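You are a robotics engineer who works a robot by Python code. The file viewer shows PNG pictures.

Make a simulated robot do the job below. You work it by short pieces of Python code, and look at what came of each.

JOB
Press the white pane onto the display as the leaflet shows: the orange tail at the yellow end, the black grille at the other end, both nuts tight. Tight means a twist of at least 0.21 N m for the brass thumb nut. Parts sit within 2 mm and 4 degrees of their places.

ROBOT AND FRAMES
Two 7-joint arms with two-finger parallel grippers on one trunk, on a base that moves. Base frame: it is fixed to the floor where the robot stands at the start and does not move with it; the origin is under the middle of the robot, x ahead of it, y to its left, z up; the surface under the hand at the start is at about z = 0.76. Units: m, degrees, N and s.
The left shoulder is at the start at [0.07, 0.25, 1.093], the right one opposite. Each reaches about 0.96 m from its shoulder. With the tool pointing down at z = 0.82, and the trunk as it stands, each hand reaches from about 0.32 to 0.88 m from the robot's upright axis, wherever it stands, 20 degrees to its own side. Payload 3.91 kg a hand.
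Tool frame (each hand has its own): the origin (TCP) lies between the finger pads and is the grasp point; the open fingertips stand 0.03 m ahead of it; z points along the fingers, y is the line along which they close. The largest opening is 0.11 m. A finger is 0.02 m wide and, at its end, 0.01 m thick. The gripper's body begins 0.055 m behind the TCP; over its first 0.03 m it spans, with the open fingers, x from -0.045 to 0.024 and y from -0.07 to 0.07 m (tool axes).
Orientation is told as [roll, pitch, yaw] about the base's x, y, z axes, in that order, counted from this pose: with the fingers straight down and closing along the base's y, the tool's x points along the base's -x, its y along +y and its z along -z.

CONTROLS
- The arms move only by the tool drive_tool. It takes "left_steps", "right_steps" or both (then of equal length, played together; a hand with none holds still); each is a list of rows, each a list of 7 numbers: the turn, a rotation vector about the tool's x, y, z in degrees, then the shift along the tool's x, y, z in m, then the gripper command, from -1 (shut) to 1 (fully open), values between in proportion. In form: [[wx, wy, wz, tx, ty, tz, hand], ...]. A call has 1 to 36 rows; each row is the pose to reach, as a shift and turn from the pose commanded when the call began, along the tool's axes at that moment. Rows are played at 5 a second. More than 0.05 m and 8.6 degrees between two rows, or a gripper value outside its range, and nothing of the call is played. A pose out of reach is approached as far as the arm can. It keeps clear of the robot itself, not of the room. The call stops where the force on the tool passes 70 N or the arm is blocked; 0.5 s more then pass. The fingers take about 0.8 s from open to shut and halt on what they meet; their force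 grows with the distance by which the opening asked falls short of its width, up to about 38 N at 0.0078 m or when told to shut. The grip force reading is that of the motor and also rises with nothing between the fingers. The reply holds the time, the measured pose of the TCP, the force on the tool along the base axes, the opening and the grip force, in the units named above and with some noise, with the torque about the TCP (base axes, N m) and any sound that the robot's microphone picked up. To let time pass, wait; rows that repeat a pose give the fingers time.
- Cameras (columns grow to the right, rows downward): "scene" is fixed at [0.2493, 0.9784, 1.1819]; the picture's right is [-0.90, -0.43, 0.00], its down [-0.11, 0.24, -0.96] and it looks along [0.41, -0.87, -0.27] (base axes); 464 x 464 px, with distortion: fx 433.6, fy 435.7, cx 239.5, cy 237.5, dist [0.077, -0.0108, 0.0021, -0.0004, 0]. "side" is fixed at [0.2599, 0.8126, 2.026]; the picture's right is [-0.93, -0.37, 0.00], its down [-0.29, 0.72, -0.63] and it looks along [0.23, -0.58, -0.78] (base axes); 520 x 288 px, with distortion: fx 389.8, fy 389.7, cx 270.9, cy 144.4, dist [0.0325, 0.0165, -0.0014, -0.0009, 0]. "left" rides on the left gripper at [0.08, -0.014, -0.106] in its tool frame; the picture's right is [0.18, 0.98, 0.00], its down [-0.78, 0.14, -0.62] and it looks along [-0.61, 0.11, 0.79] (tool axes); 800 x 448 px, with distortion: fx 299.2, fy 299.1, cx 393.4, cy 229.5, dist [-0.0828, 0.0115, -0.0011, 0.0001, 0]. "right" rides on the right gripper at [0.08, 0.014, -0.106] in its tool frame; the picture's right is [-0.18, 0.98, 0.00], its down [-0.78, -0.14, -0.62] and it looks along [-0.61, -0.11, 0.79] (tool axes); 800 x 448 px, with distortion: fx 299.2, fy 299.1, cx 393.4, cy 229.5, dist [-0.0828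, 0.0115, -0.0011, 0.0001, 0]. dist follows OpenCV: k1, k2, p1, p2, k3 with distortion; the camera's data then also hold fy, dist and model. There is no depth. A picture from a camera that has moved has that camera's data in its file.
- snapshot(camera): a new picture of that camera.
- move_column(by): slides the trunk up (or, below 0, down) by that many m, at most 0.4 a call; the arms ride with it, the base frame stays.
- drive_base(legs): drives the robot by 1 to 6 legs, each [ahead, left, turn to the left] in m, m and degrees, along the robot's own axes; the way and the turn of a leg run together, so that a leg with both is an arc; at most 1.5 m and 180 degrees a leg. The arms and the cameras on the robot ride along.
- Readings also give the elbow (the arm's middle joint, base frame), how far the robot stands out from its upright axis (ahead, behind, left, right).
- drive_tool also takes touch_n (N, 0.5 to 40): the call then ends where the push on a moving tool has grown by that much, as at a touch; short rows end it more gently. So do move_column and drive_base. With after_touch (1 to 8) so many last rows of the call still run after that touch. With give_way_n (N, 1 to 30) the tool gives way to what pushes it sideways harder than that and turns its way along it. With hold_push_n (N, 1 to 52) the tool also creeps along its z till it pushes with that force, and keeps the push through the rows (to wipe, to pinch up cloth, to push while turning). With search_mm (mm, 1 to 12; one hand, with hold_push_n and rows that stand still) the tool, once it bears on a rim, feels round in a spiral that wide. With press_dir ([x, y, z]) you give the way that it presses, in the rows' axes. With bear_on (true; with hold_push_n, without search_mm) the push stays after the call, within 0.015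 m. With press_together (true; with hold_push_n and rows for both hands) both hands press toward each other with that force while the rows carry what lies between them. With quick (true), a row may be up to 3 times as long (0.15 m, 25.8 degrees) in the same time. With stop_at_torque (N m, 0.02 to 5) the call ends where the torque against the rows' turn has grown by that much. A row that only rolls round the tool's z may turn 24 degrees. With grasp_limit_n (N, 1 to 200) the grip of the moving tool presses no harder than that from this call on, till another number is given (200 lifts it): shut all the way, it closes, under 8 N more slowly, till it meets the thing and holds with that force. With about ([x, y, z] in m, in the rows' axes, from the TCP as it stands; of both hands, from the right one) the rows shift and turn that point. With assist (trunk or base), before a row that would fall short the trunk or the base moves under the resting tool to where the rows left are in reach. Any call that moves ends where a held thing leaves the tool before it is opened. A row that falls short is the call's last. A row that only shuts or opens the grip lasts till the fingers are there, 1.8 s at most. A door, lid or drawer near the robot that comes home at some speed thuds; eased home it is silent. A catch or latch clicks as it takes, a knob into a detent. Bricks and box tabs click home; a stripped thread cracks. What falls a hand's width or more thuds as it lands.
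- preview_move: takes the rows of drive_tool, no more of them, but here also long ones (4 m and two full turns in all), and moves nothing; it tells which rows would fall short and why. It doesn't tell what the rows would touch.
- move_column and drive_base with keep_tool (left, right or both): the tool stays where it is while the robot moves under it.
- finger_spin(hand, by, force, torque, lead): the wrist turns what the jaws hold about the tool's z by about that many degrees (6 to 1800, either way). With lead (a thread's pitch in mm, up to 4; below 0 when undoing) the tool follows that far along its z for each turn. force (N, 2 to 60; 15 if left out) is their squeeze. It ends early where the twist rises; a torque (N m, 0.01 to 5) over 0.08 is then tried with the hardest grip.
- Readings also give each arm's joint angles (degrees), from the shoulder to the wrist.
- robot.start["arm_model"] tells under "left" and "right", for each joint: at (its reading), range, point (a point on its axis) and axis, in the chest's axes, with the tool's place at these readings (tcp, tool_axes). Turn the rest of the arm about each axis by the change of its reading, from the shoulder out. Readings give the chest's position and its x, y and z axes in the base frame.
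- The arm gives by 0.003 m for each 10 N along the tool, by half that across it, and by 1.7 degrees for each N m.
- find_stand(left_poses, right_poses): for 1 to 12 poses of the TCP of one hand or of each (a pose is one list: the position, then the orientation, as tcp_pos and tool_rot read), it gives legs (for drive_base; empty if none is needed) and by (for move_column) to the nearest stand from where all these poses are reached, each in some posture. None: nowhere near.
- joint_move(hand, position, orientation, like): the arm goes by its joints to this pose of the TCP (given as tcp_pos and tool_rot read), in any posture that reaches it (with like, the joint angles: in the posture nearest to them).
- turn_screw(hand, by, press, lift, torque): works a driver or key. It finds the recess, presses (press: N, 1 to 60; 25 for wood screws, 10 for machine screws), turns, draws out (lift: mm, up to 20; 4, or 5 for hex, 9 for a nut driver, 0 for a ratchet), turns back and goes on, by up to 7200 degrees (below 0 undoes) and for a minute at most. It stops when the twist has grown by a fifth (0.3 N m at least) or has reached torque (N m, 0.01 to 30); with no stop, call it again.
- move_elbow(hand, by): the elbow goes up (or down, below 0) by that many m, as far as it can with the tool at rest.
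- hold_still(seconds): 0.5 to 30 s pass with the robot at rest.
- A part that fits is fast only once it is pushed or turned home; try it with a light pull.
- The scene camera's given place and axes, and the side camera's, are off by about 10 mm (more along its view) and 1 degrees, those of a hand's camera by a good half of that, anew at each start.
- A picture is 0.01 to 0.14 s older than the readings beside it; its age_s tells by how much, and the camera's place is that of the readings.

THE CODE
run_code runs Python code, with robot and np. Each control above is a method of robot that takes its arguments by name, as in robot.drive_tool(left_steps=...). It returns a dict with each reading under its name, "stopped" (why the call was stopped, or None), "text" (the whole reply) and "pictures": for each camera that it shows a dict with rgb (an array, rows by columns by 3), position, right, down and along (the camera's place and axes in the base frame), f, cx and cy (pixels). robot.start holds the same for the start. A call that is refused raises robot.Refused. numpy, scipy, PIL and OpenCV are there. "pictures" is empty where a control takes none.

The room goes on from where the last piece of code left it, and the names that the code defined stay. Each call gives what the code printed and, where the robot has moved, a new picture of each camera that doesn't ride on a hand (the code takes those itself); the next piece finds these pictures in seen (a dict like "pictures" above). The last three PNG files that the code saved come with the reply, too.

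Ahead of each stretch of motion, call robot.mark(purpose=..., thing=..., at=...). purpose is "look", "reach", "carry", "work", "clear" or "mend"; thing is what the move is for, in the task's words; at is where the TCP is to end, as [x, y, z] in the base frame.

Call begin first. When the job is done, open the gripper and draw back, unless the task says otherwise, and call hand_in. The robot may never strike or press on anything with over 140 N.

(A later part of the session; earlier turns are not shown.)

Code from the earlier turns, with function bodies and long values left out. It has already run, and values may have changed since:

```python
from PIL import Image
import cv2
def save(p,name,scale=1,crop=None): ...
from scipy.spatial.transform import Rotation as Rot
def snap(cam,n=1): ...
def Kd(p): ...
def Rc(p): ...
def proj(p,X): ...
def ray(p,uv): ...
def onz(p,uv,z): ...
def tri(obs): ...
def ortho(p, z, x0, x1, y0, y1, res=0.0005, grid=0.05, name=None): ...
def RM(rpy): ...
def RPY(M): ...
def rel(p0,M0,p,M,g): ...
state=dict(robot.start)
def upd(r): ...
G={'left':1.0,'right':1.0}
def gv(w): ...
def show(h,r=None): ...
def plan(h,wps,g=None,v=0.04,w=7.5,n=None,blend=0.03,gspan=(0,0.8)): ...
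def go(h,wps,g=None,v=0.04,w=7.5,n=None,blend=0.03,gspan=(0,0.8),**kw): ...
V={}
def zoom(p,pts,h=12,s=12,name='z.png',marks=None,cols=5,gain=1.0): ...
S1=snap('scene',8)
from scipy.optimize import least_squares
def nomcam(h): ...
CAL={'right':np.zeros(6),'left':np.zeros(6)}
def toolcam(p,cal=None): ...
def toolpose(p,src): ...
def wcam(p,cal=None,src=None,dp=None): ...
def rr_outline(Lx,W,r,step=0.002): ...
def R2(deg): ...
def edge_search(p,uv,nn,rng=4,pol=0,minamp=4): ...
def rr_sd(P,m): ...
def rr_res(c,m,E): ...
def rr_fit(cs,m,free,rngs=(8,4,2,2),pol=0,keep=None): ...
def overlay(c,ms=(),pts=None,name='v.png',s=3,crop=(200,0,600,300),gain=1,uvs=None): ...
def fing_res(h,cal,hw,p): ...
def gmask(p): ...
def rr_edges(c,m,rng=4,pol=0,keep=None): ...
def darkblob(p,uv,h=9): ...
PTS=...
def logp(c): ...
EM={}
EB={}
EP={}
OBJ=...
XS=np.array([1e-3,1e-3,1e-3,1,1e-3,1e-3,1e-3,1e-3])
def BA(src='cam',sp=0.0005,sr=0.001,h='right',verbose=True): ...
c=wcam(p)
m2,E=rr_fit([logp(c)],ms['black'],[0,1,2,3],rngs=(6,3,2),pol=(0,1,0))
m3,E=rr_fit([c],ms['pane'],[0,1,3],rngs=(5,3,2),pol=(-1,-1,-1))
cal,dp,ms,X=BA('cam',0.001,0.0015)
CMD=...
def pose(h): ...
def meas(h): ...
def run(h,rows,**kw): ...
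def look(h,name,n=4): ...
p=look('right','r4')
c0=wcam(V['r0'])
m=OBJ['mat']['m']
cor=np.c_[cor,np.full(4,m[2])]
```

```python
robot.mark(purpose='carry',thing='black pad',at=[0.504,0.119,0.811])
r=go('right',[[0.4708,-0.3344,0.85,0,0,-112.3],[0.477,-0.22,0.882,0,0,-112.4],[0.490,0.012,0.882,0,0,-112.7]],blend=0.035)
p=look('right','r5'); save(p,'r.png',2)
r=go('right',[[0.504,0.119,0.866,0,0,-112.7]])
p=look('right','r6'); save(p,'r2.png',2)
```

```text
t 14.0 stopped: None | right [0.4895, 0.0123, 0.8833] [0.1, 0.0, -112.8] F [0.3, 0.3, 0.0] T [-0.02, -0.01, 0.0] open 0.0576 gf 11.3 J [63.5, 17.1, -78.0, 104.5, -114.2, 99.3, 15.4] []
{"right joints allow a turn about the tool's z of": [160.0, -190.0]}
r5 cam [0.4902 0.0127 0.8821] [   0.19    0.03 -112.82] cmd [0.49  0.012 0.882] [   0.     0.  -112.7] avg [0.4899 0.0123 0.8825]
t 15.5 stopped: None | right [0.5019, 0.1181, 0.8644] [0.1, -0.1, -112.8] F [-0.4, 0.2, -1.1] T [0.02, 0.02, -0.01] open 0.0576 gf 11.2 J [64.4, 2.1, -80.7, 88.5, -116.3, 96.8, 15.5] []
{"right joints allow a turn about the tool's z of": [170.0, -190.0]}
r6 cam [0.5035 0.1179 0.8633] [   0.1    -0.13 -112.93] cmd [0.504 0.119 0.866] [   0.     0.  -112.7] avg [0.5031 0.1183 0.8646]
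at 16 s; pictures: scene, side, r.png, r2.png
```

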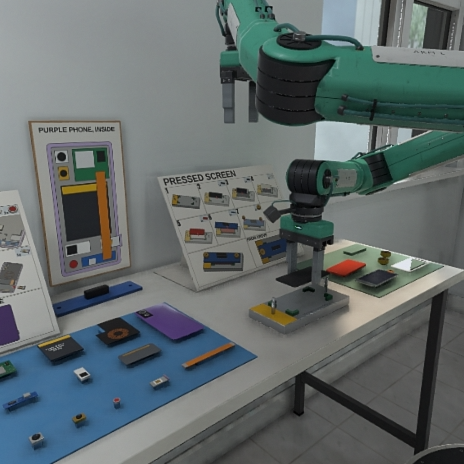

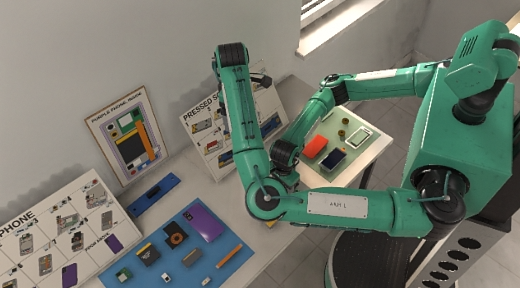

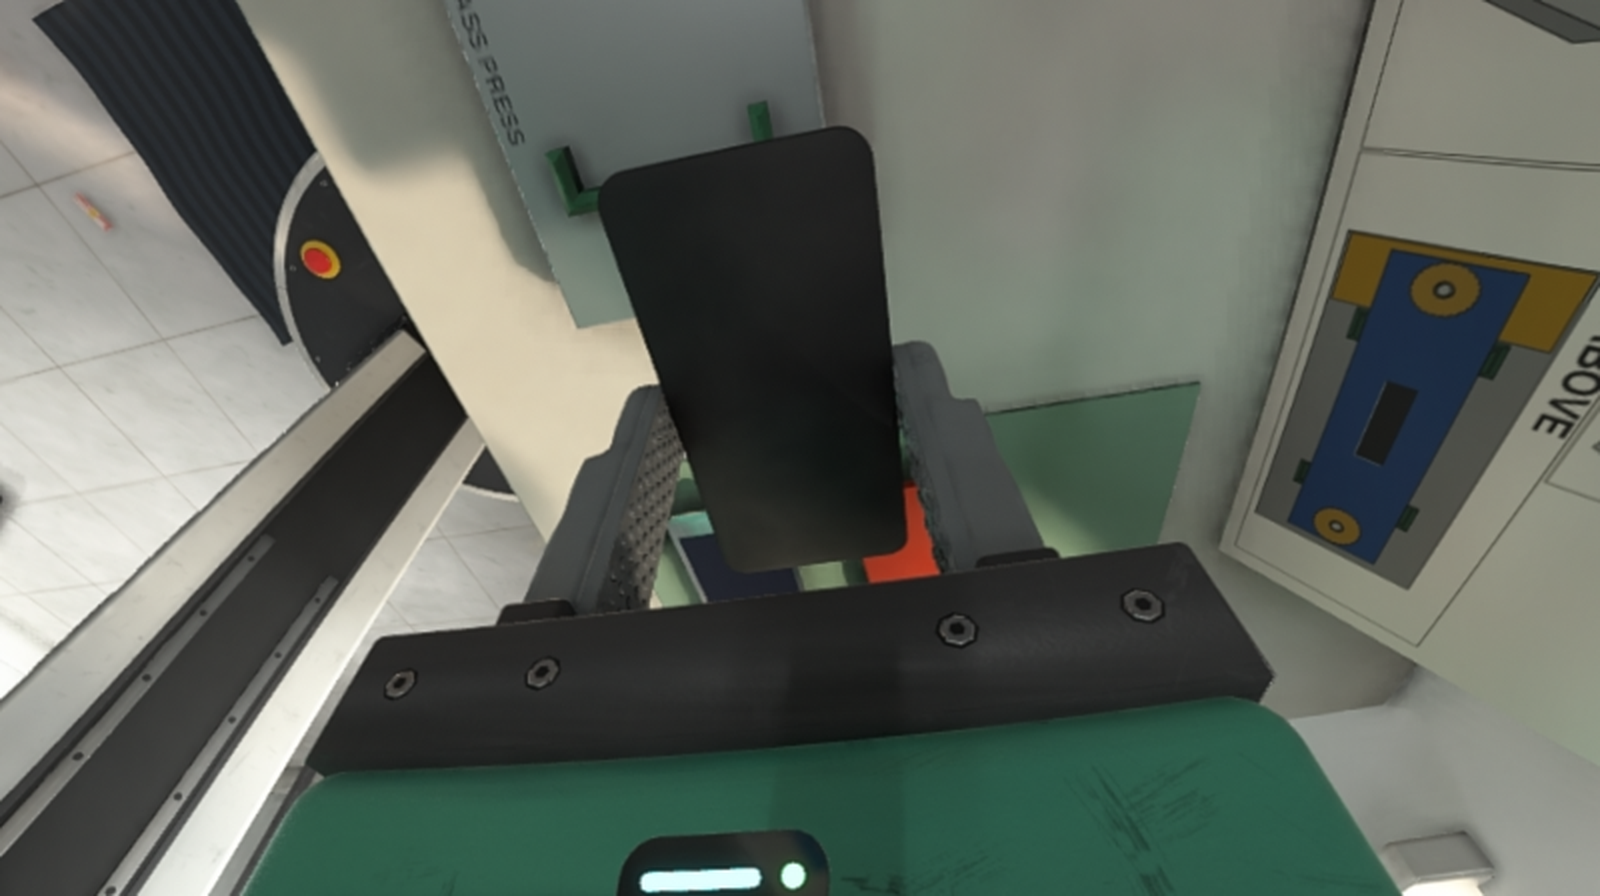

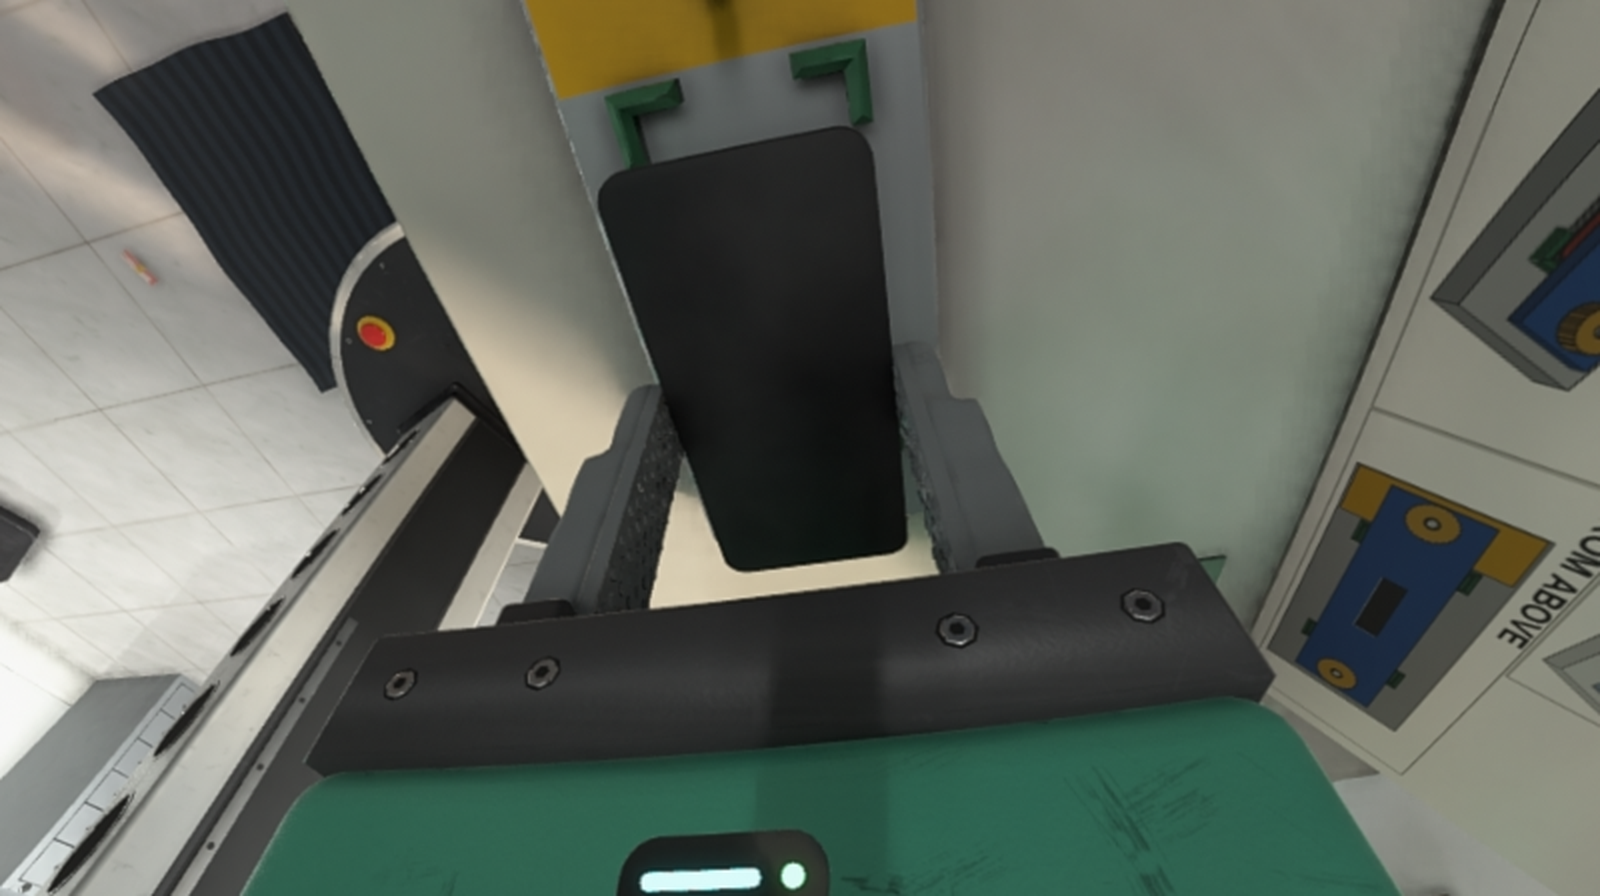

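```python
def crops(items,name='z.png',s=10,cols=2,gain=1.5):
    tiles=[]
    for p,(u0,v0,u1,v1) in items:
        xs=u0+np.arange((u1-u0)*s)/s; ys=v0+np.arange((v1-v0)*s)/s
        X_,Y_=np.meshgrid(xs,ys)
        t=np.clip(cv2.remap(p['rgb'].astype(np.float32),X_.astype(np.float32),Y_.astype(np.float32),cv2.INTER_CUBIC)*gain,0,255).astype(np.uint8).copy()
        for u in range(int(np.ceil(u0/10))*10,u1,10):
            cv2.putText(t,str(u),((u-u0)*s-12,12),0,0.4,(255,0,255),1)
            for v in range(int(np.ceil(v0/10))*10,v1,10): cv2.drawMarker(t,((u-u0)*s,(v-v0)*s),(255,0,255),cv2.MARKER_CROSS,5,1)
        for v in range(int(np.ceil(v0/10))*10,v1,10): cv2.putText(t,str(v),(2,(v-v0)*s+4),0,0.4,(255,0,255),1)
        tiles.append(t)
    while len(tiles)%cols: tiles.append(np.zeros_like(tiles[0]))
    Image.fromarray(np.vstack([np.hstack(tiles[i:i+cols]) for i in range(0,len(tiles),cols)])).save(name)
crops([(V['r6'],(275,25,350,90)),(V['r6'],(390,5,465,70)),(V['r5'],(250,60,325,125)),(V['r5'],(350,25,425,90))])
```

```text
at 16 s; pictures: z.png
```

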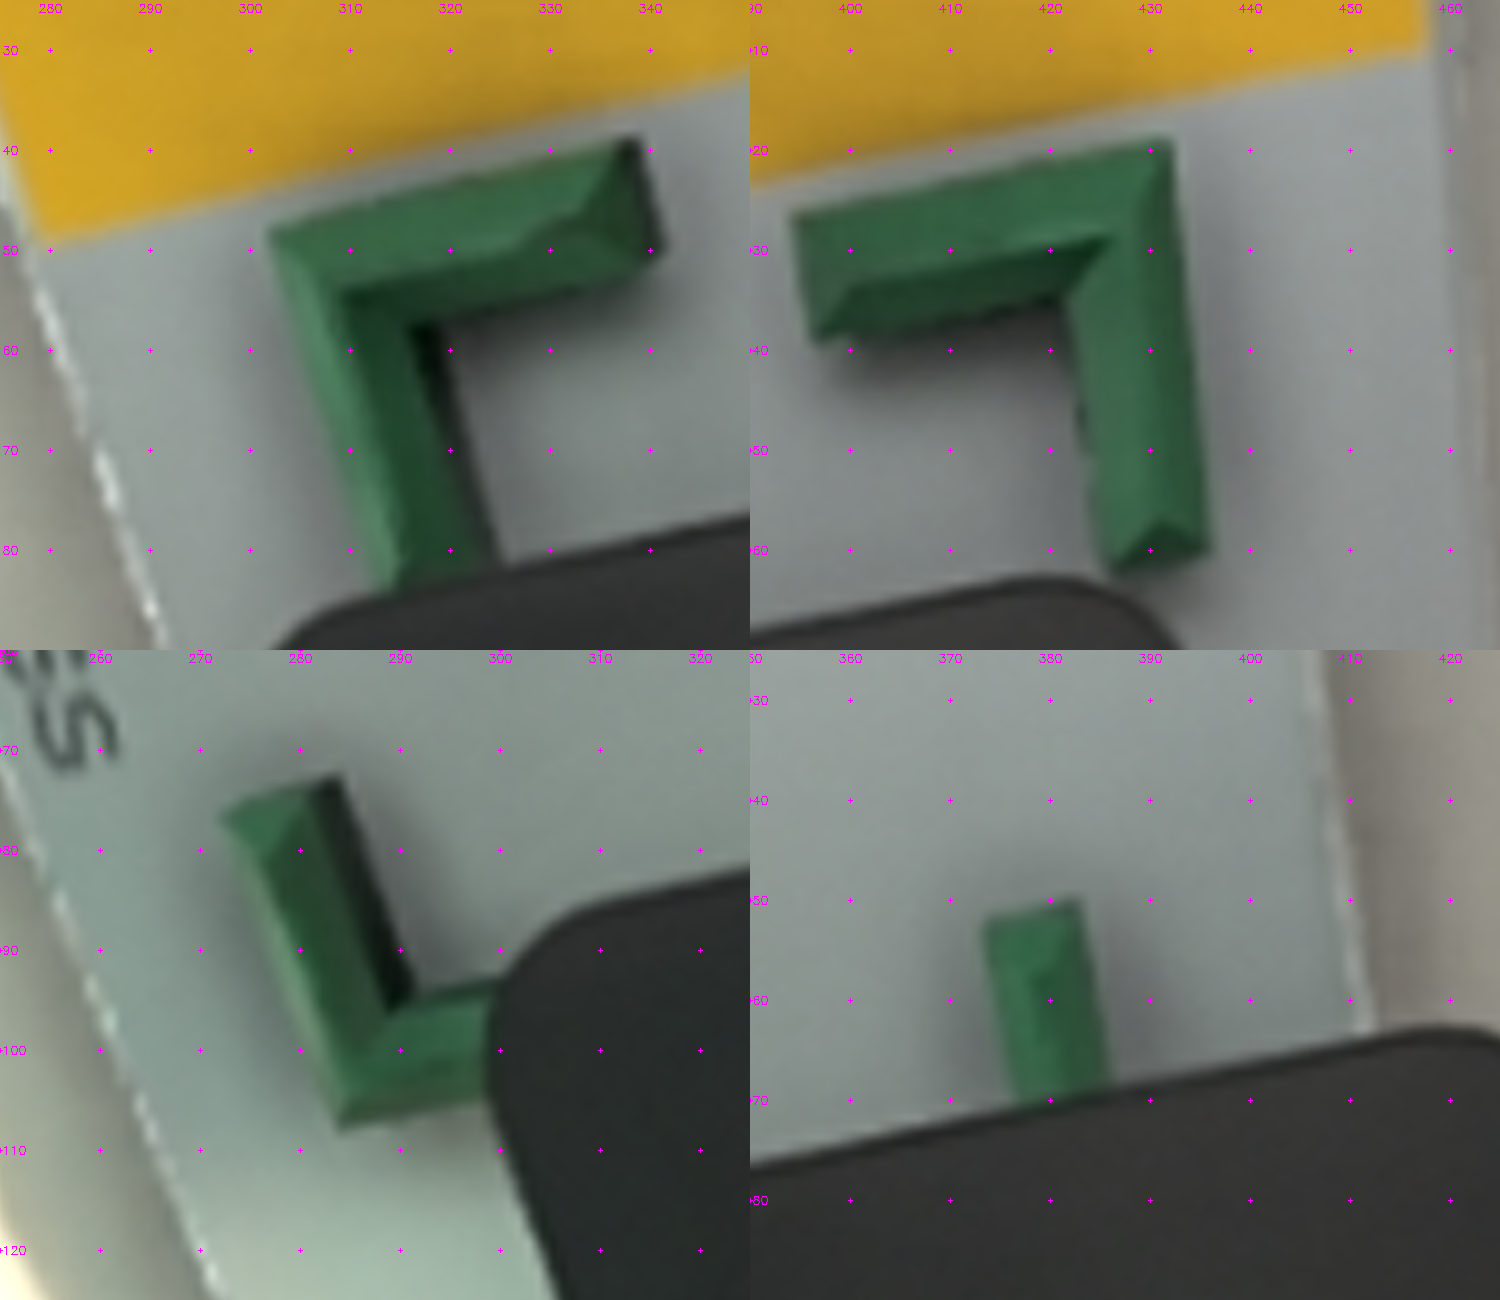

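```python
JN=['x','y','z','ang','a','b','t','h','lu','lv','uy','wy','Lb','Wb','us','hs']
J0=np.array([0.504,0.119,0.78,67.3,0.061,0.0295,0.006,0.005,0.016,0.016,0.07,0.05,0.108,0.052,0.088,0.038])
JS=np.array([1,1,1,100,.002,.002,.002,.003,.005,.005,.01,.01,.01,.01,.01,.01]); JX=np.where(JS==100,1,1e-3)
J=J0.copy()
JO={'r6':[('a+t,b+t,h',301.6,48.0),('a,b,0',318.5,57.0),('a+t,b-lv,0',338.8,38.3),('a,b-lv,0',341.7,50.5),('a+t,-b-t,h',432.3,18.8),('a,-b,h/2',421.3,34.9),('a+t,lv-b,h/2',393.8,26.2),('a,lv-b,h',396,39.7),('a-lu,-b,h',425.7,62.6),('a-lu,-b-t,h',436.4,60.5),('uy,wy,0',279.5,49.6),('uy,-wy,0',457.7,10.5)],
'r5':[('-a-t,b+t,h',283.9,108.2),('-a,b,0',291.7,94.2),('lu-a,b,0',283.8,72.2),('lu-a,b+t,h',271.8,76.5),('lu-a,-b,0',373,51.8),('lu-a,-b-t,0',382.9,49.7),('-Lb,Wb,0',288.3,163.8)],
'r0':[('-a-t,-b-t,0',701.8,77.1),('-a-t,lv-b,0',713.1,60.4),('-a-t,b-lv,0',732.4,33.1),('a-lu,-b-t,0',763.7,100.8),('a,lv-b,0',784.3,88.7),('a+t,-b-t,h',779.3,106.2),('uy,-wy,0',765.6,115.8),('-Lb,-Wb,0',668.6,79.3),('Lb,-Wb,0',784.3,123.1),('-us,0,hs',737.2,45.4),('-us,0,0',709.2,41.6)]}
_cc={}
def jpt(J,e):
    if e not in _cc: _cc[e]=compile(e,'e','eval')
    u,v,w=eval(_cc[e],dict(zip(JN,J))); return np.r_[J[:2]+R2(J[3])@[u,v],J[2]+w]
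def BA(src='tcp',sp=0.0006,sr=0.0012,h='right',verbose=True,apply=True):
    global J
    names=sorted({n for o in OBJ.values() for n in o['E']}|{n for o in PTS.values() for n in o}|set(JO))
    pk=[k for k,o in PTS.items() if len(o)>1]
    x0=[CAL[h],np.r_[0.0097,J],np.zeros(6*len(names))]+[o['m'][o['free']] for o in OBJ.values()]+[tri([(wcam(V[n]),uv) for n,uv in PTS[k].items()])[0] for k in pk]
    xs=np.concatenate([np.full(7,1e-3),JX,np.full(6*len(names),1e-3)]+[XS[o['free']] for o in OBJ.values()]+[np.full(3*len(pk),1e-3)])
    cuts=np.cumsum([len(a) for a in x0])[:-1]
    def unp(x):
        a=np.split(x,cuts); ms={}
        for (k,o),v in zip(OBJ.items(),a[3:]): m=o['m'].copy(); m[o['free']]=v; ms[k]=m
        return a[0],a[1],dict(zip(names,a[2].reshape(-1,6))),ms,dict(zip(pk,a[3+len(OBJ):]))
    def f(x):
        cal,hw,dp,ms,X=unp(x); Jx=hw[1:]
        c={n:wcam(V[n],cal,src,dp[n]) for n in names}
        out=[cal[:3]/0.004,cal[3:]/0.01,[(hw[0]-0.01)/0.0005],fing_res(h,cal,hw[0],V[names[0]]),(Jx-J0)/JS]
        for n in names: out+=[dp[n][:3]/sp,dp[n][3:]/sr]
        for k,o in OBJ.items():
            out.append([(ms[k][7]-o['m'][7])/0.001])
            for n,E in o['E'].items():
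                r=rr_res(c[n],ms[k],E); r=np.sign(r)*0.4*np.sqrt(np.log1p((r/0.4)**2)); out.append(r/0.3*np.sqrt(10/len(r)))
        for k in pk:
            for n,uv in PTS[k].items(): out.append((proj(c[n],X[k])[0]-uv)/(0.25 if 'nut' in k else 0.5))
        for n,ob in JO.items():
            out.append(((proj(c[n],[jpt(Jx,o[0]) for o in ob])-np.array([o[1:] for o in ob]))/0.5).ravel())
        return np.concatenate(out)
    s=least_squares(f,np.concatenate(x0),x_scale=xs,max_nfev=25)
    sd=np.sqrt(np.abs(np.diag(np.linalg.pinv((s.jac*xs).T@(s.jac*xs)))))*xs
    cal,hw,dp,ms,X=unp(s.x); sds=np.split(sd,cuts)
    if verbose:
        print('==',src,'cost',round(s.cost,2),'cal',cal.round(4),'sd',sds[0].round(4),round(hw[0],4))
        for n in names: print(' ',n,(dp[n][:3]*1000).round(2),np.degrees(dp[n][3:]).round(2),(toolpose(V[n],src)[0]+dp[n][:3]).round(4))
        for i,k in enumerate(ms): print(' ',k,ms[k].round(4),sds[3+i][:3].round(4))
        for k in X: print(' ',k,X[k].round(4))
        print({k:round(float(v),4) for k,v in zip(JN,hw[1:])},sds[1][1:5].round(4))
    if apply:
        CAL[h]=cal; J=hw[1:].copy()
        for k in ms: OBJ[k]['m'][:7]=ms[k][:7]
    return cal,dp,ms,X
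PTS['matFL'].update({'r5':(599.5,191.0),'r6':(612.3,277.2)})
OBJ['pane']['m'][7]=0.001; OBJ['black']['m'][7]=0.002
cal,dp,ms,X=BA()
def flipcam(p):
    # tool frame turned so that z is up: (x,-y,-z); tips at z=-0.03
    c=toolcam(p); F=np.array([1,-1,-1.])
    for k in('position','right','down','along'): c[k]=c[k]*F
    return c
for n in('r4','r5','r6'):
    mh,E=rr_fit([flipcam(V[n])],np.r_[0,0,-0.027,0,ms['black'][4:]],[0,1,2,3],rngs=(5,3,2),pol=1)
zoom([V['r5'],V['r6'],V['r0'],V['r5']],[PTS['matFL']['r5'],PTS['matFL']['r6'],PTS['matFL']['r0'],(288.3,163.8)])
```

```text
== tcp cost 35.86 cal [0.0005 0.0026 0.0031 0.0013 0.0034 0.0053] sd [0.0002 0.0003 0.0002 0.0013 0.0014 0.0013] 0.0096
  r0 [-0.39 -0.64 -0.2 ] [-0.03  0.02 -0.02] [ 0.4663 -0.3419  1.0617]
  r1 [0.77 0.08 0.33] [-0.   -0.03 -0.  ] [ 0.4709 -0.334   0.9312]
  r2 [ 0.19  0.46 -0.18] [0.02 0.01 0.03] [ 0.4722 -0.3345  0.8446]
  r3 [-0.52  0.14  0.26] [-0.02  0.01 -0.01] [ 0.4703 -0.3345  0.7993]
  r5 [ 0.1   0.05 -0.3 ] [0.02 0.01 0.  ] [0.49   0.0124 0.8822]
  r6 [-0.17 -0.08  0.09] [-0.03 -0.01 -0.01] [0.503  0.1182 0.8646]
  mat [ 0.4238 -0.2309  0.7604 67.1548  0.3335  0.2834  0.0001  0.    ] [0.0005 0.0004 0.0009]
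  black [ 0.4705 -0.3349  0.7722 67.6858  0.1217  0.0579  0.0073  0.0019] [0.0003 0.0004 0.0009]
  pane [ 0.3106 -0.2721  0.7708 66.9413  0.1215  0.0577  0.0073  0.001 ] [0.0008 0.0004 0.0009]
  nut1 [ 0.3861 -0.3378  0.7763]
  nut2 [ 0.3832 -0.2675  0.7757]
  matFR [ 0.4899 -0.4394  0.76  ]
  matNR [ 0.2286 -0.3292  0.7608]
  tabNR [ 0.1776 -0.3283  0.7579]
  matFL [ 0.619  -0.13    0.7601]
{'x': 0.5046, 'y': 0.1227, 'z': 0.7776, 'ang': 67.2185, 'a': 0.061, 'b': 0.0292, 't': 0.0063, 'h': 0.0065, 'lu': 0.0138, 'lv': 0.0138, 'uy': 0.0687, 'wy': 0.0499, 'Lb': 0.1084, 'Wb': 0.0505, 'us': 0.0887, 'hs': 0.0367} [0.0005 0.0004 0.0009 0.1045]
fit [-0.0001  0.0002 -0.0266 -0.0309  0.1217  0.0579  0.0073  0.0019] n 105 med 0.11
fit [-0.0001  0.0002 -0.0266 -0.0998  0.1217  0.0579  0.0073  0.0019] n 105 med 0.11
fit [-0.0001  0.0002 -0.0267 -0.1082  0.1217  0.0579  0.0073  0.0019] n 123 med 0.15
at 16 s; pictures: z.png
```

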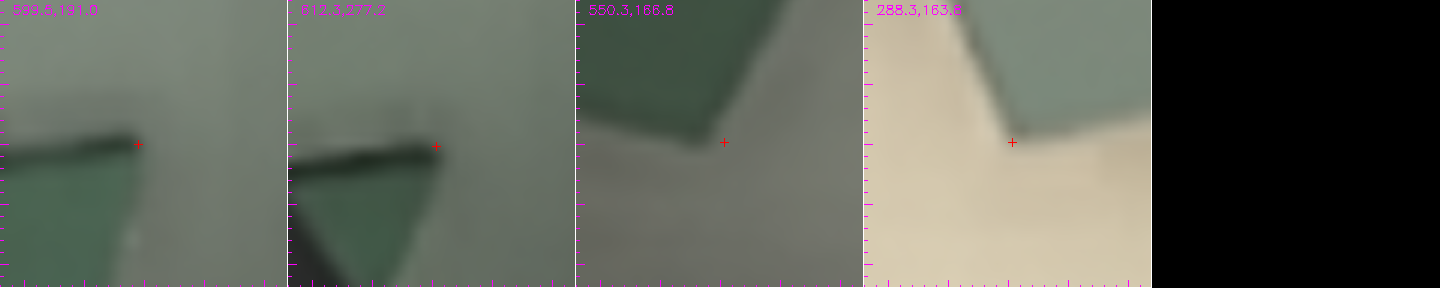

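```python
PTS['matFL'].update({'r0':(548.8,167.5),'r5':(599.6,191.4),'r6':(612.6,278.2)})
r=go('right',[[0.5052,0.1229,0.835,0,0,-112.6],[0.5052,0.1229,0.820,0,0,-112.6]],v=0.02)
p=look('right','r7'); c=wcam(p)
ex=[o[0] for o in JO['r6']]+['-a-t,b+t,h','-a-t,-b-t,h','lu-a,b+t,h','lu-a,-b-t,0','a-lu,b+t,h','-Lb,Wb,0','-Lb,-Wb,0','-us,0,hs']
overlay(c,pts=[jpt(J,e) for e in ex],crop=(220,0,560,320),s=4,gain=1.3)
uvp=proj(c,[jpt(J,e) for e in ex]); print([(e,u.round(1)) for e,u in zip(ex,uvp)])
crops([(p,(255,55,335,130)),(p,(395,20,475,95))])
```

```text
t 17.0 stopped: None | right [0.505, 0.1234, 0.8179] [0.1, 0.0, -112.8] F [-0.3, -0.5, -0.1] T [-0.02, 0.04, 0.01] open 0.0576 gf 11.2 J [61.8, 1.5, -83.5, 84.6, -119.0, 92.5, 13.7] []
{"right joints allow a turn about the tool's z of": [180.0, -190.0]}
r7 cam [0.5061 0.122  0.8189] [   0.22   -0.08 -112.73] cmd [0.5052 0.1229 0.82  ] [   0.     0.  -112.6] avg [0.5054 0.1228 0.8189]
[('a+t,b+t,h', array([277.8,  74. ])), ('a,b,0', array([300.5,  82.7])), ('a+t,b-lv,0', array([325.4,  61.1])), ('a,b-lv,0', array([329.6,  76.1])), ('a+t,-b-t,h', array([444.9,  37.9])), ('a,-b,h/2', array([430.4,  56.6])), ('a+t,lv-b,h/2', array([395.4,  46.8])), ('a,lv-b,h', array([398.1,  64.1])), ('a-lu,-b,h', array([434.8,  92.1])), ('a-lu,-b-t,h', array([449.2,  89.6])), ('uy,wy,0', array([251.5,  75.2])), ('uy,-wy,0', array([477.3,  26.3])), ('-a-t,b+t,h', array([357.3, 285.6])), ('-a-t,-b-t,h', array([461.7, 272.3])), ('lu-a,b+t,h', array([349.3, 265. ])), ('lu-a,-b-t,0', array([458.6, 243.1])), ('a-lu,b+t,h', array([294.5, 119.8])), ('-Lb,Wb,0', array([353.1, 315.8])), ('-Lb,-Wb,0', array([482.1, 300.6])), ('-us,0,hs', array([415.4, 336.5]))]
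at 17 s; pictures: scene, side, v.png, z.png
```

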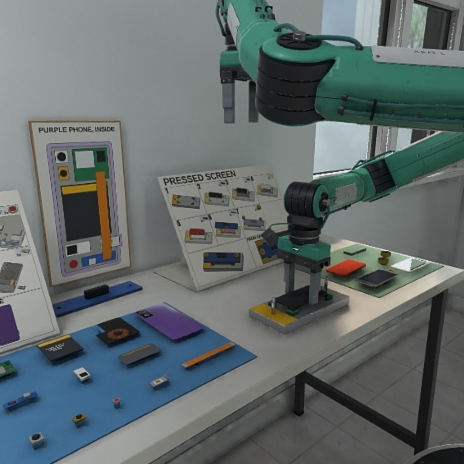

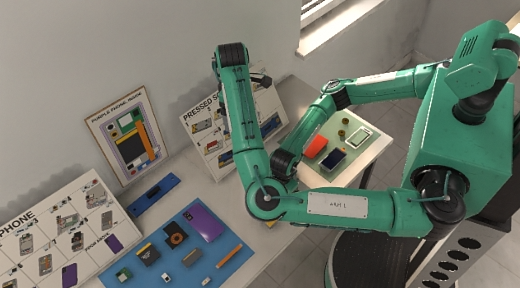

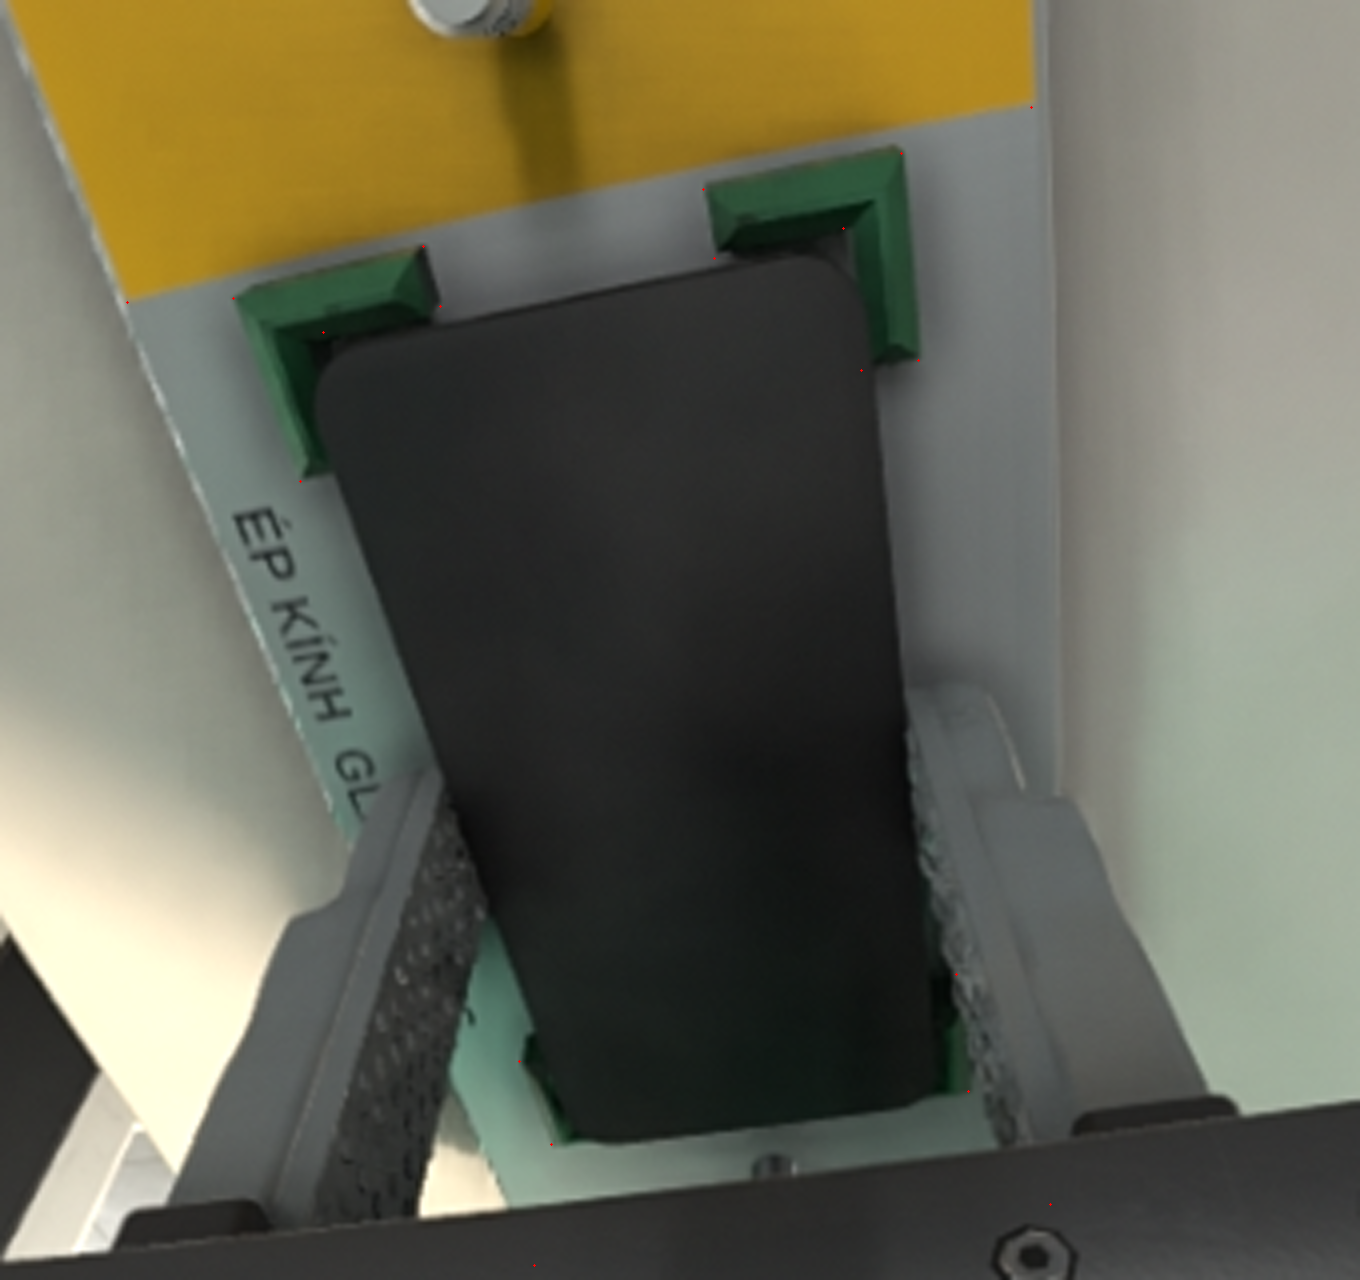

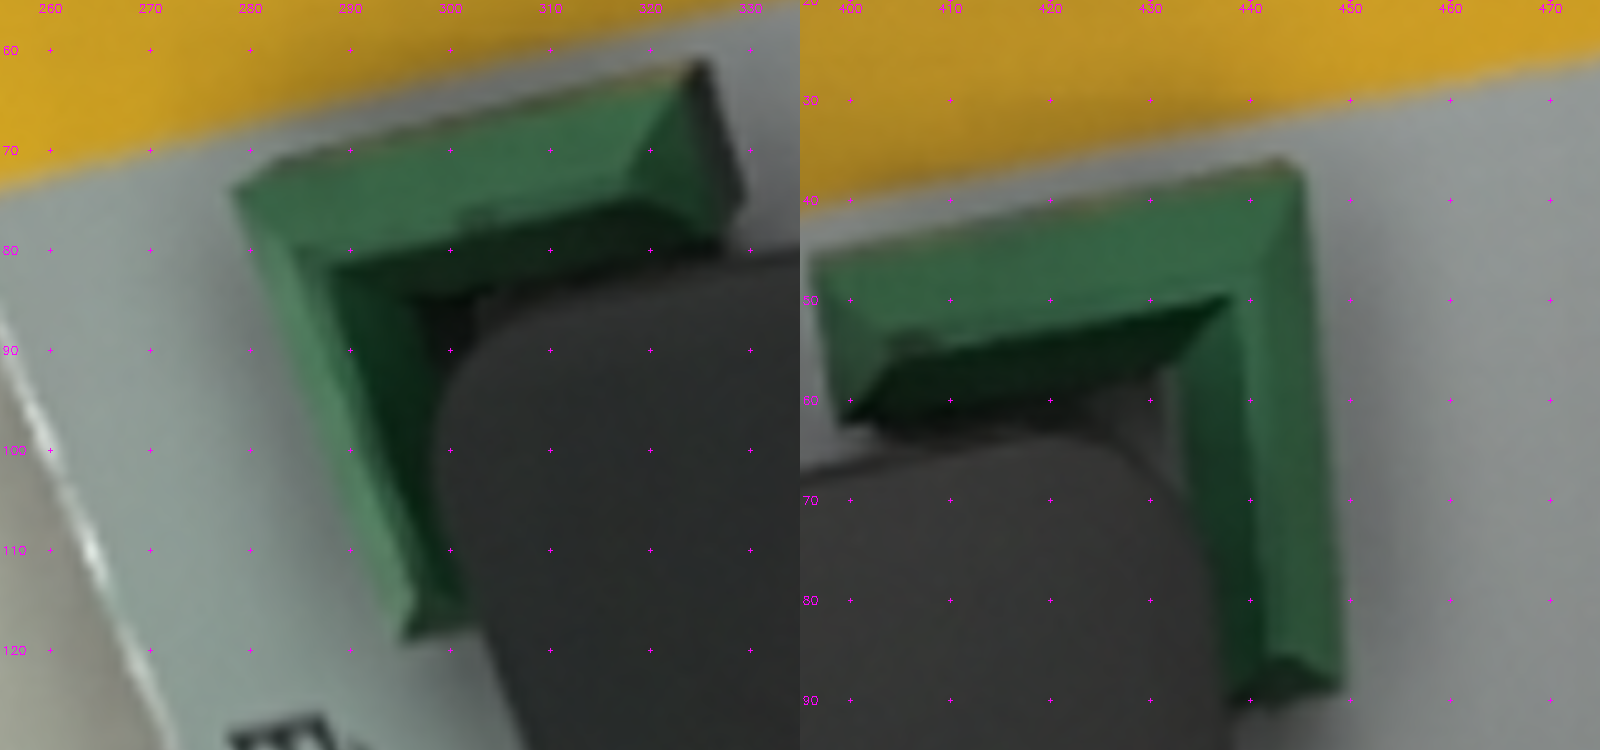

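```python
JO['r7']=[('a+t,b+t,h',277.8,73.8),('a+t,b+t,0',282.5,70.8),('a+t,b-lv,0',325.7,60.6),('a,b-lv,0',329.8,75.3),('a,b-lv,h',327,79),('a,b,h',296,85),('a+t,-b-t,h',445.4,37.3),('a+t,-b-t,0',443,35.6),('a,-b,h',432.3,56.3),('a+t,lv-b,0',395.5,45.5),('a,lv-b,h',398.6,62.9),('a-lu,-b-t,h',449.6,89.0),('a-lu,b+t,h',295,119.5),('uy,wy,0',251.6,75.2),('uy,-wy,0',478.2,25.6),('-a-t,b+t,h',359.3,285.3),('-a-t,-b-t,h',462.2,272.2),('lu-a,b+t,h',350.2,265)]
JO['r6']=[o for o in JO['r6'] if o[0] not in('a,b,0','a,-b,h/2','a+t,lv-b,h/2')]+[('a,b,h',315.8,57.8),('a,-b,h',421.5,34.9),('a+t,lv-b,0',393.8,26.2)]
cal,dp,ms,X=BA()
def injig(n,dp,mh):
    t,M=toolpose(V[n],'tcp'); t=t+dp[:3]; M=Rot.from_rotvec(dp[3:]).as_matrix()@M
    c=t+M@(mh[:3]*[1,-1,-1]); ax=M@[np.cos(np.radians(mh[3])),-np.sin(np.radians(mh[3])),0]
    da=(np.degrees(np.arctan2(ax[1],ax[0]))-J[3]+90)%180-90
    d=c-J[:3]; print('part - nest: world',(d*1000).round(2),'uv',(d[:2]@R2(J[3])*1000).round(2),'ang',round(da,2),'tool',RPY(M).round(2)); return d,da
mh,E=rr_fit([flipcam(V['r6'])],np.r_[0,0,-0.027,0,ms['black'][4:]],[0,1,2,3],rngs=(5,3,2),pol=1)
d,da=injig('r7',dp['r7'],mh)
```

```text
== tcp cost 39.71 cal [0.0006 0.0026 0.0032 0.0011 0.0027 0.0054] sd [0.0002 0.0002 0.0002 0.0012 0.0013 0.0013] 0.0096
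  r0 [-0.43 -0.68 -0.35] [-0.03  0.03 -0.01] [ 0.4662 -0.3419  1.0616]
  r1 [0.79 0.11 0.27] [-0.   -0.03 -0.  ] [ 0.4709 -0.334   0.9312]
  r2 [ 0.22  0.46 -0.17] [0.03 0.   0.03] [ 0.4722 -0.3345  0.8446]
  r3 [-0.49  0.12  0.31] [-0.01  0.   -0.01] [ 0.4703 -0.3345  0.7993]
  r5 [ 0.24 -0.02 -0.01] [ 0. -0.  0.] [0.4901 0.0123 0.8825]
  r6 [-0.04 -0.02  0.08] [-0.    0.    0.03] [0.5031 0.1183 0.8646]
  r7 [-0.29  0.03 -0.14] [-0.03  0.02 -0.06] [0.5051 0.1228 0.8188]
  mat [ 0.424  -0.231   0.7606 67.1346  0.3332  0.283   0.0001  0.    ] [0.0005 0.0004 0.0009]
  black [ 0.4705 -0.3349  0.7724 67.6793  0.1217  0.0578  0.0073  0.0019] [0.0003 0.0004 0.0009]
  pane [ 0.3108 -0.2721  0.771  66.9084  0.1214  0.0576  0.0073  0.001 ] [0.0008 0.0004 0.0009]
  nut1 [ 0.3862 -0.3377  0.7764]
  nut2 [ 0.3833 -0.2675  0.7758]
  matFR [ 0.4899 -0.4392  0.7603]
  matNR [ 0.2291 -0.3291  0.7611]
  tabNR [ 0.1781 -0.3282  0.7582]
  matFL [ 0.6195 -0.1319  0.7597]
{'x': 0.5046, 'y': 0.1227, 'z': 0.7776, 'ang': 67.2835, 'a': 0.0612, 'b': 0.0293, 't': 0.0061, 'h': 0.0067, 'lu': 0.014, 'lv': 0.0139, 'uy': 0.0687, 'wy': 0.05, 'Lb': 0.1085, 'Wb': 0.0506, 'us': 0.0887, 'hs': 0.0368} [0.0004 0.0004 0.0006 0.0868]
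fit [-0.      0.0002 -0.0266 -0.1175  0.1217  0.0578  0.0073  0.0019] n 123 med 0.14
part - nest: world [ 0.36  0.12 14.64] uv [ 0.25 -0.28] ang -0.17 tool [   0.1    -0.06 -112.77]
at 17 s; pictures: none, as the robot has not moved
```

```python
t,e=pose('right')
r=go('right',[[t[0]-d[0],t[1]-d[1],t[2]-0.003,0,0,e[2]-da],[t[0]-d[0],t[1]-d[1],t[2]-0.0115,0,0,e[2]-da]],v=0.003,blend=0.002,touch_n=3)
p=look('right','r8'); overlay(wcam(p),pts=[jpt(J,e) for e in ex],crop=(220,0,560,320),s=4,gain=1.3)
mh2,E=rr_fit([flipcam(p)],mh,[0,1,2,3],rngs=(3,2),pol=1)
```

```text
t 18.5 stopped: stopped in row 5 (right hand): the force on the tool changed by as much as was asked; the commanded pose now lies on the row's line, as far along as the tool got | right [0.5053, 0.1237, 0.8138] [0.1, -0.2, -112.4] F [0.4, 0.2, 0.4] T [-0.03, 0.02, -0.01] open 0.0576 gf 11.2 J [61.6, 1.4, -83.8, 84.2, -119.1, 92.0, 13.1] []
CMD reset [0.5054 0.1234 0.8139]
{"right joints allow a turn about the tool's z of": [180.0, -190.0], 'stopped in row 5 (right hand)': "the force on the tool changed by as much as was asked; the commanded pose now lies on the row's line, as far along as the tool got"}
r8 cam [0.5054 0.1231 0.814 ] [   0.12   -0.14 -112.36] cmd [0.5054 0.1234 0.8139] [   0.      0.   -112.43] avg [0.5054 0.1234 0.8139]
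fit [ 0.0001  0.0001 -0.0261 -0.1643  0.1217  0.0578  0.0073  0.0019] n 75 med 0.08
at 18 s; pictures: scene, side, v.png
```

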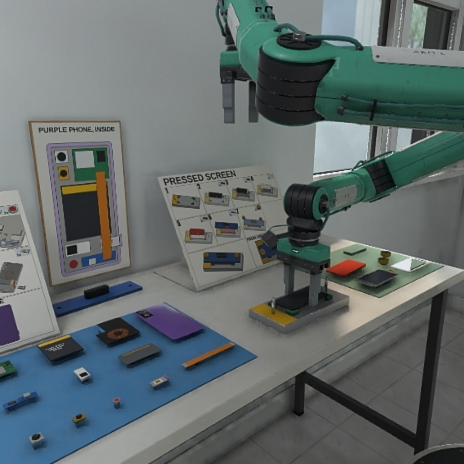

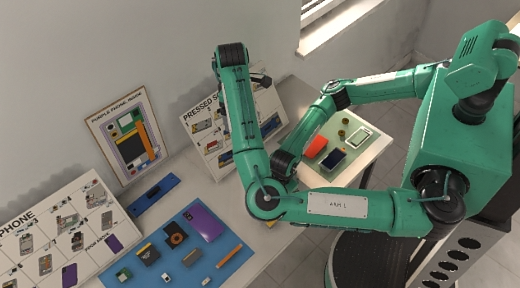

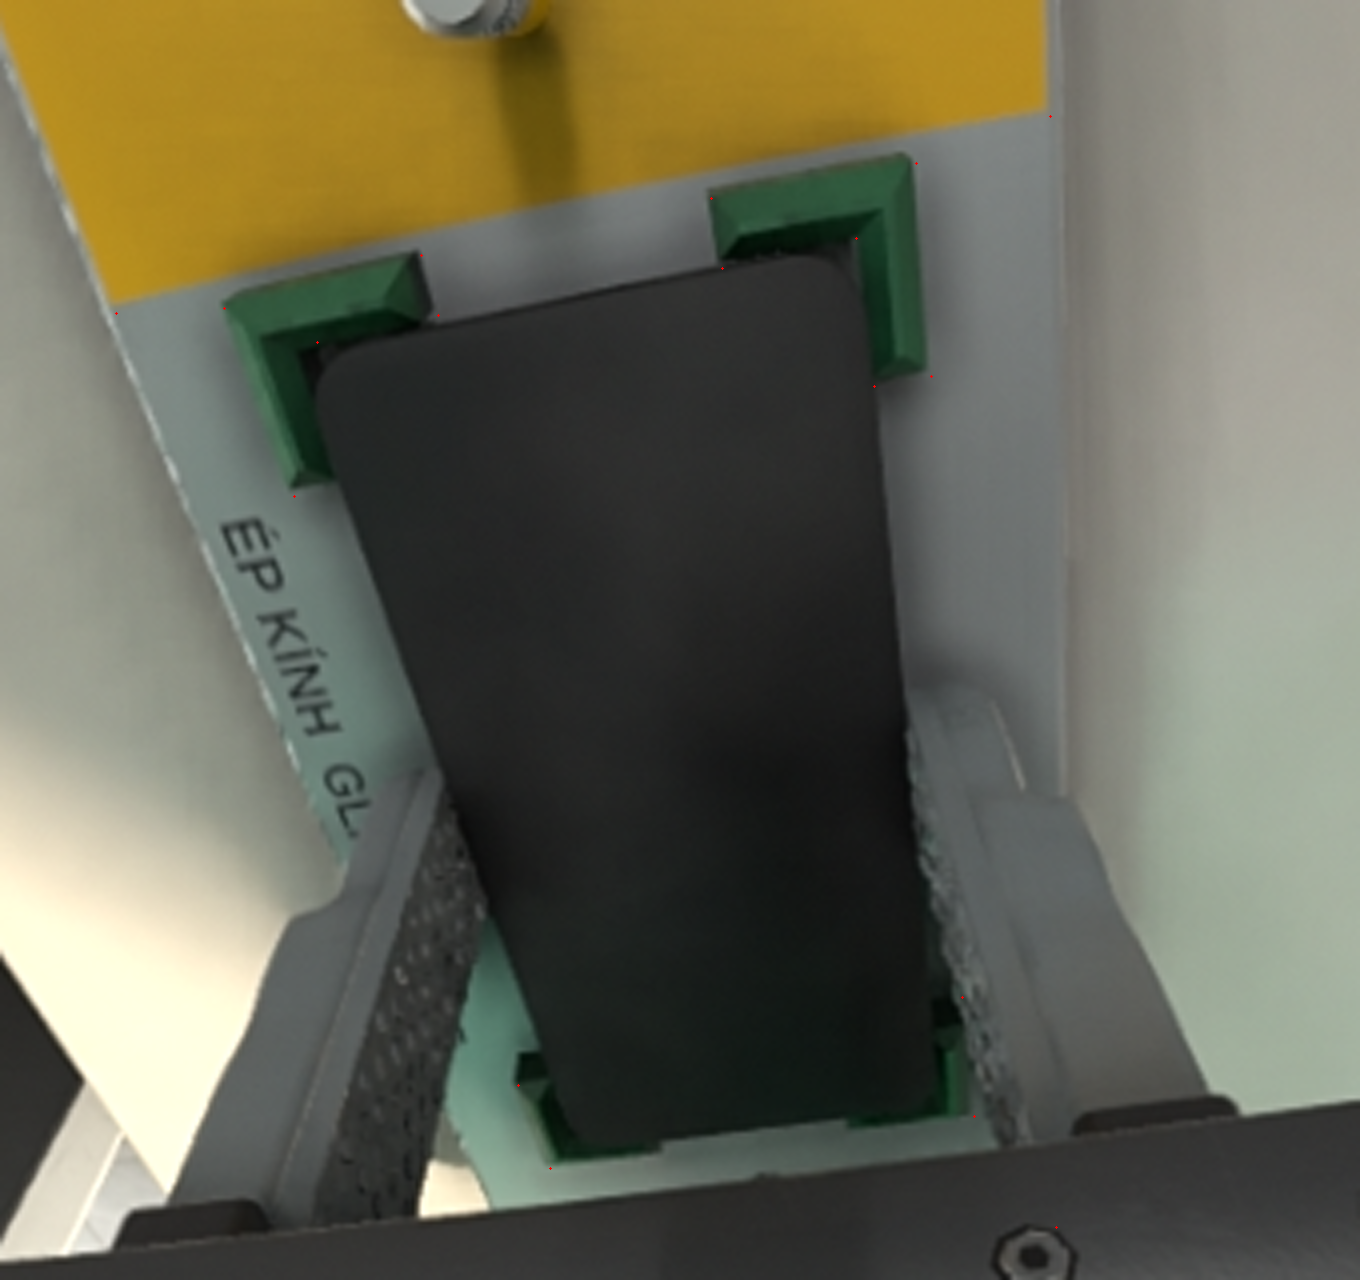

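```python
def jig_lines(c,near_only=False):
    d=dict(zip(JN,J)); a,b,t,h,lu,lv,uy,wy=[d[k] for k in 'a b t h lu lv uy wy'.split()]
    cu,cv=(c['position'][:2]-J[:2])@R2(J[3]); Ls=[]
    Y=(-1,-0.3,2); Gp=(1,0.6,1)
    if cu>0.05: Ls.append(((uy,-wy+.002,0),(uy,wy-.002,0),(-1,0),Y))
    for sv in(-1,1):
        Ls.append(((uy+.002,sv*wy,0),(uy+.035,sv*wy,0),(0,sv),Y))
        for su in(-1,1):
            z=0 if cv*sv>b+t else h; Ls.append(((su*(a-lu+.002),sv*(b+t),z),(su*(a+t-.002),sv*(b+t),z),(0,sv),Gp))
            z=0 if cu*su>a+t else h; Ls.append(((su*(a+t),sv*(b-lv+.002),z),(su*(a+t),sv*(b+t-.002),z),(su,0),Gp))
            z=0 if cv*sv<b-lv else h
            if cu*su>0: Ls.append(((su*(a+.002),sv*(b-lv),z),(su*(a+t-.001),sv*(b-lv),z),(0,-sv),Gp))
            z=0 if cu*su<a-lu else h; Ls.append(((su*(a-lu),sv*(b+.003),z),(su*(a-lu),sv*(b+t-.001),z),(-su,0),Gp))
    return Ls
def jig_pose(n,mask=None,rngs=(5,3,2),draw=True,lines=None,sp=0.0015):
    p=V[n]; dp=np.zeros(6); gm=gmask(p)
    if mask is not None: gm=gm|mask
    W=lambda q:np.r_[J[:2]+R2(J[3])@q[:2],J[2]+q[2]]
    for rng in rngs:
        c=wcam(p,dp=dp); Xs=[];Es=[];Ns=[]
        for A,B,N,pol in (lines or jig_lines)(c):
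            A=W(np.array(A));B=W(np.array(B)); k=max(3,int(np.linalg.norm(A-B)/0.001)); k=min(k,25)
            X=A+(B-A)*np.linspace(0,1,k)[:,None]; uv=proj(c,X); tt=proj(c,X+(B-A)*1e-3)-uv
            nn=np.c_[tt[:,1],-tt[:,0]]; nn/=np.linalg.norm(nn,axis=1)[:,None]+1e-12
            nn*=np.sign(((proj(c,X+1e-4*np.r_[R2(J[3])@N,0])-uv)*nn).sum(1))[:,None]
            e,ok=edge_search(c,uv,nn,rng,pol,10); e=e[ok];X=X[ok];nn=nn[ok]
            ok=gm[e[:,1].round().astype(int),e[:,0].round().astype(int)]==0
            Xs.append(X[ok]);Es.append(e[ok]);Ns.append(nn[ok])
        Xs=np.vstack(Xs);Es=np.vstack(Es);Ns=np.vstack(Ns)
        def f(x):
            r=((proj(wcam(p,dp=x),Xs)-Es)*Ns).sum(1); r=np.sign(r)*0.5*np.sqrt(np.log1p((r/0.5)**2))
            return np.r_[r/0.3*np.sqrt(15/len(r)),x[:3]/sp,x[3:]/0.002]
        s=least_squares(f,dp,x_scale=1e-3); dp=s.x
    print('jig_pose',n,len(Xs),'cost',round(s.cost,1),(dp[:3]*1000).round(2),np.degrees(dp[3:]).round(2),'tcp',(p['tcp']+dp[:3]).round(4))
    if draw: overlay(wcam(p,dp=dp),pts=Xs,uvs=Es,crop=(220,0,580,320),s=3,gain=1.3)
    return dp
def partmask(p,m,grow=3):
    P,N=rr_outline(m[4],m[5],m[6]); P=P@R2(m[3]).T+m[:2]; c=flipcam(p)
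    uv=np.vstack([proj(c,np.c_[P,np.full(len(P),z)]) for z in(m[2],m[2]-m[7])])
    k=np.zeros((448,800),np.uint8); cv2.fillConvexPoly(k,cv2.convexHull(uv.round().astype(np.int32)),1)
    return cv2.dilate(k,np.ones((2*grow+1,)*2,np.uint8))
for n,mm in(('r6',mh),('r7',mh),('r8',mh2)):
    q=jig_pose(n,partmask(V[n],mm,2)); d,da=injig(n,q,mm)
```

```text
jig_pose r6 106 cost 5.9 [-0.07 -0.13 -0.  ] [0.01 0.01 0.04] tcp [0.5031 0.1182 0.8646]
part - nest: world [-1.75 -4.48 60.42] uv [-4.8  -0.12] ang -0.17 tool [   0.05   -0.07 -112.77]
jig_pose r7 123 cost 7.5 [-0.36 -0.07 -0.27] [ 0.    0.01 -0.04] tcp [0.5051 0.1227 0.8187]
part - nest: world [ 0.28  0.04 14.52] uv [ 0.14 -0.25] ang -0.15 tool [   0.09   -0.03 -112.75]
jig_pose r8 121 cost 7.1 [ 0.07 -0.74  0.48] [0.   0.01 0.04] tcp [0.5054 0.1227 0.8144]
part - nest: world [ 0.73  0.05 10.72] uv [ 0.32 -0.65] ang 0.19 tool [   0.06   -0.12 -112.36]
at 18 s; pictures: v.png
```

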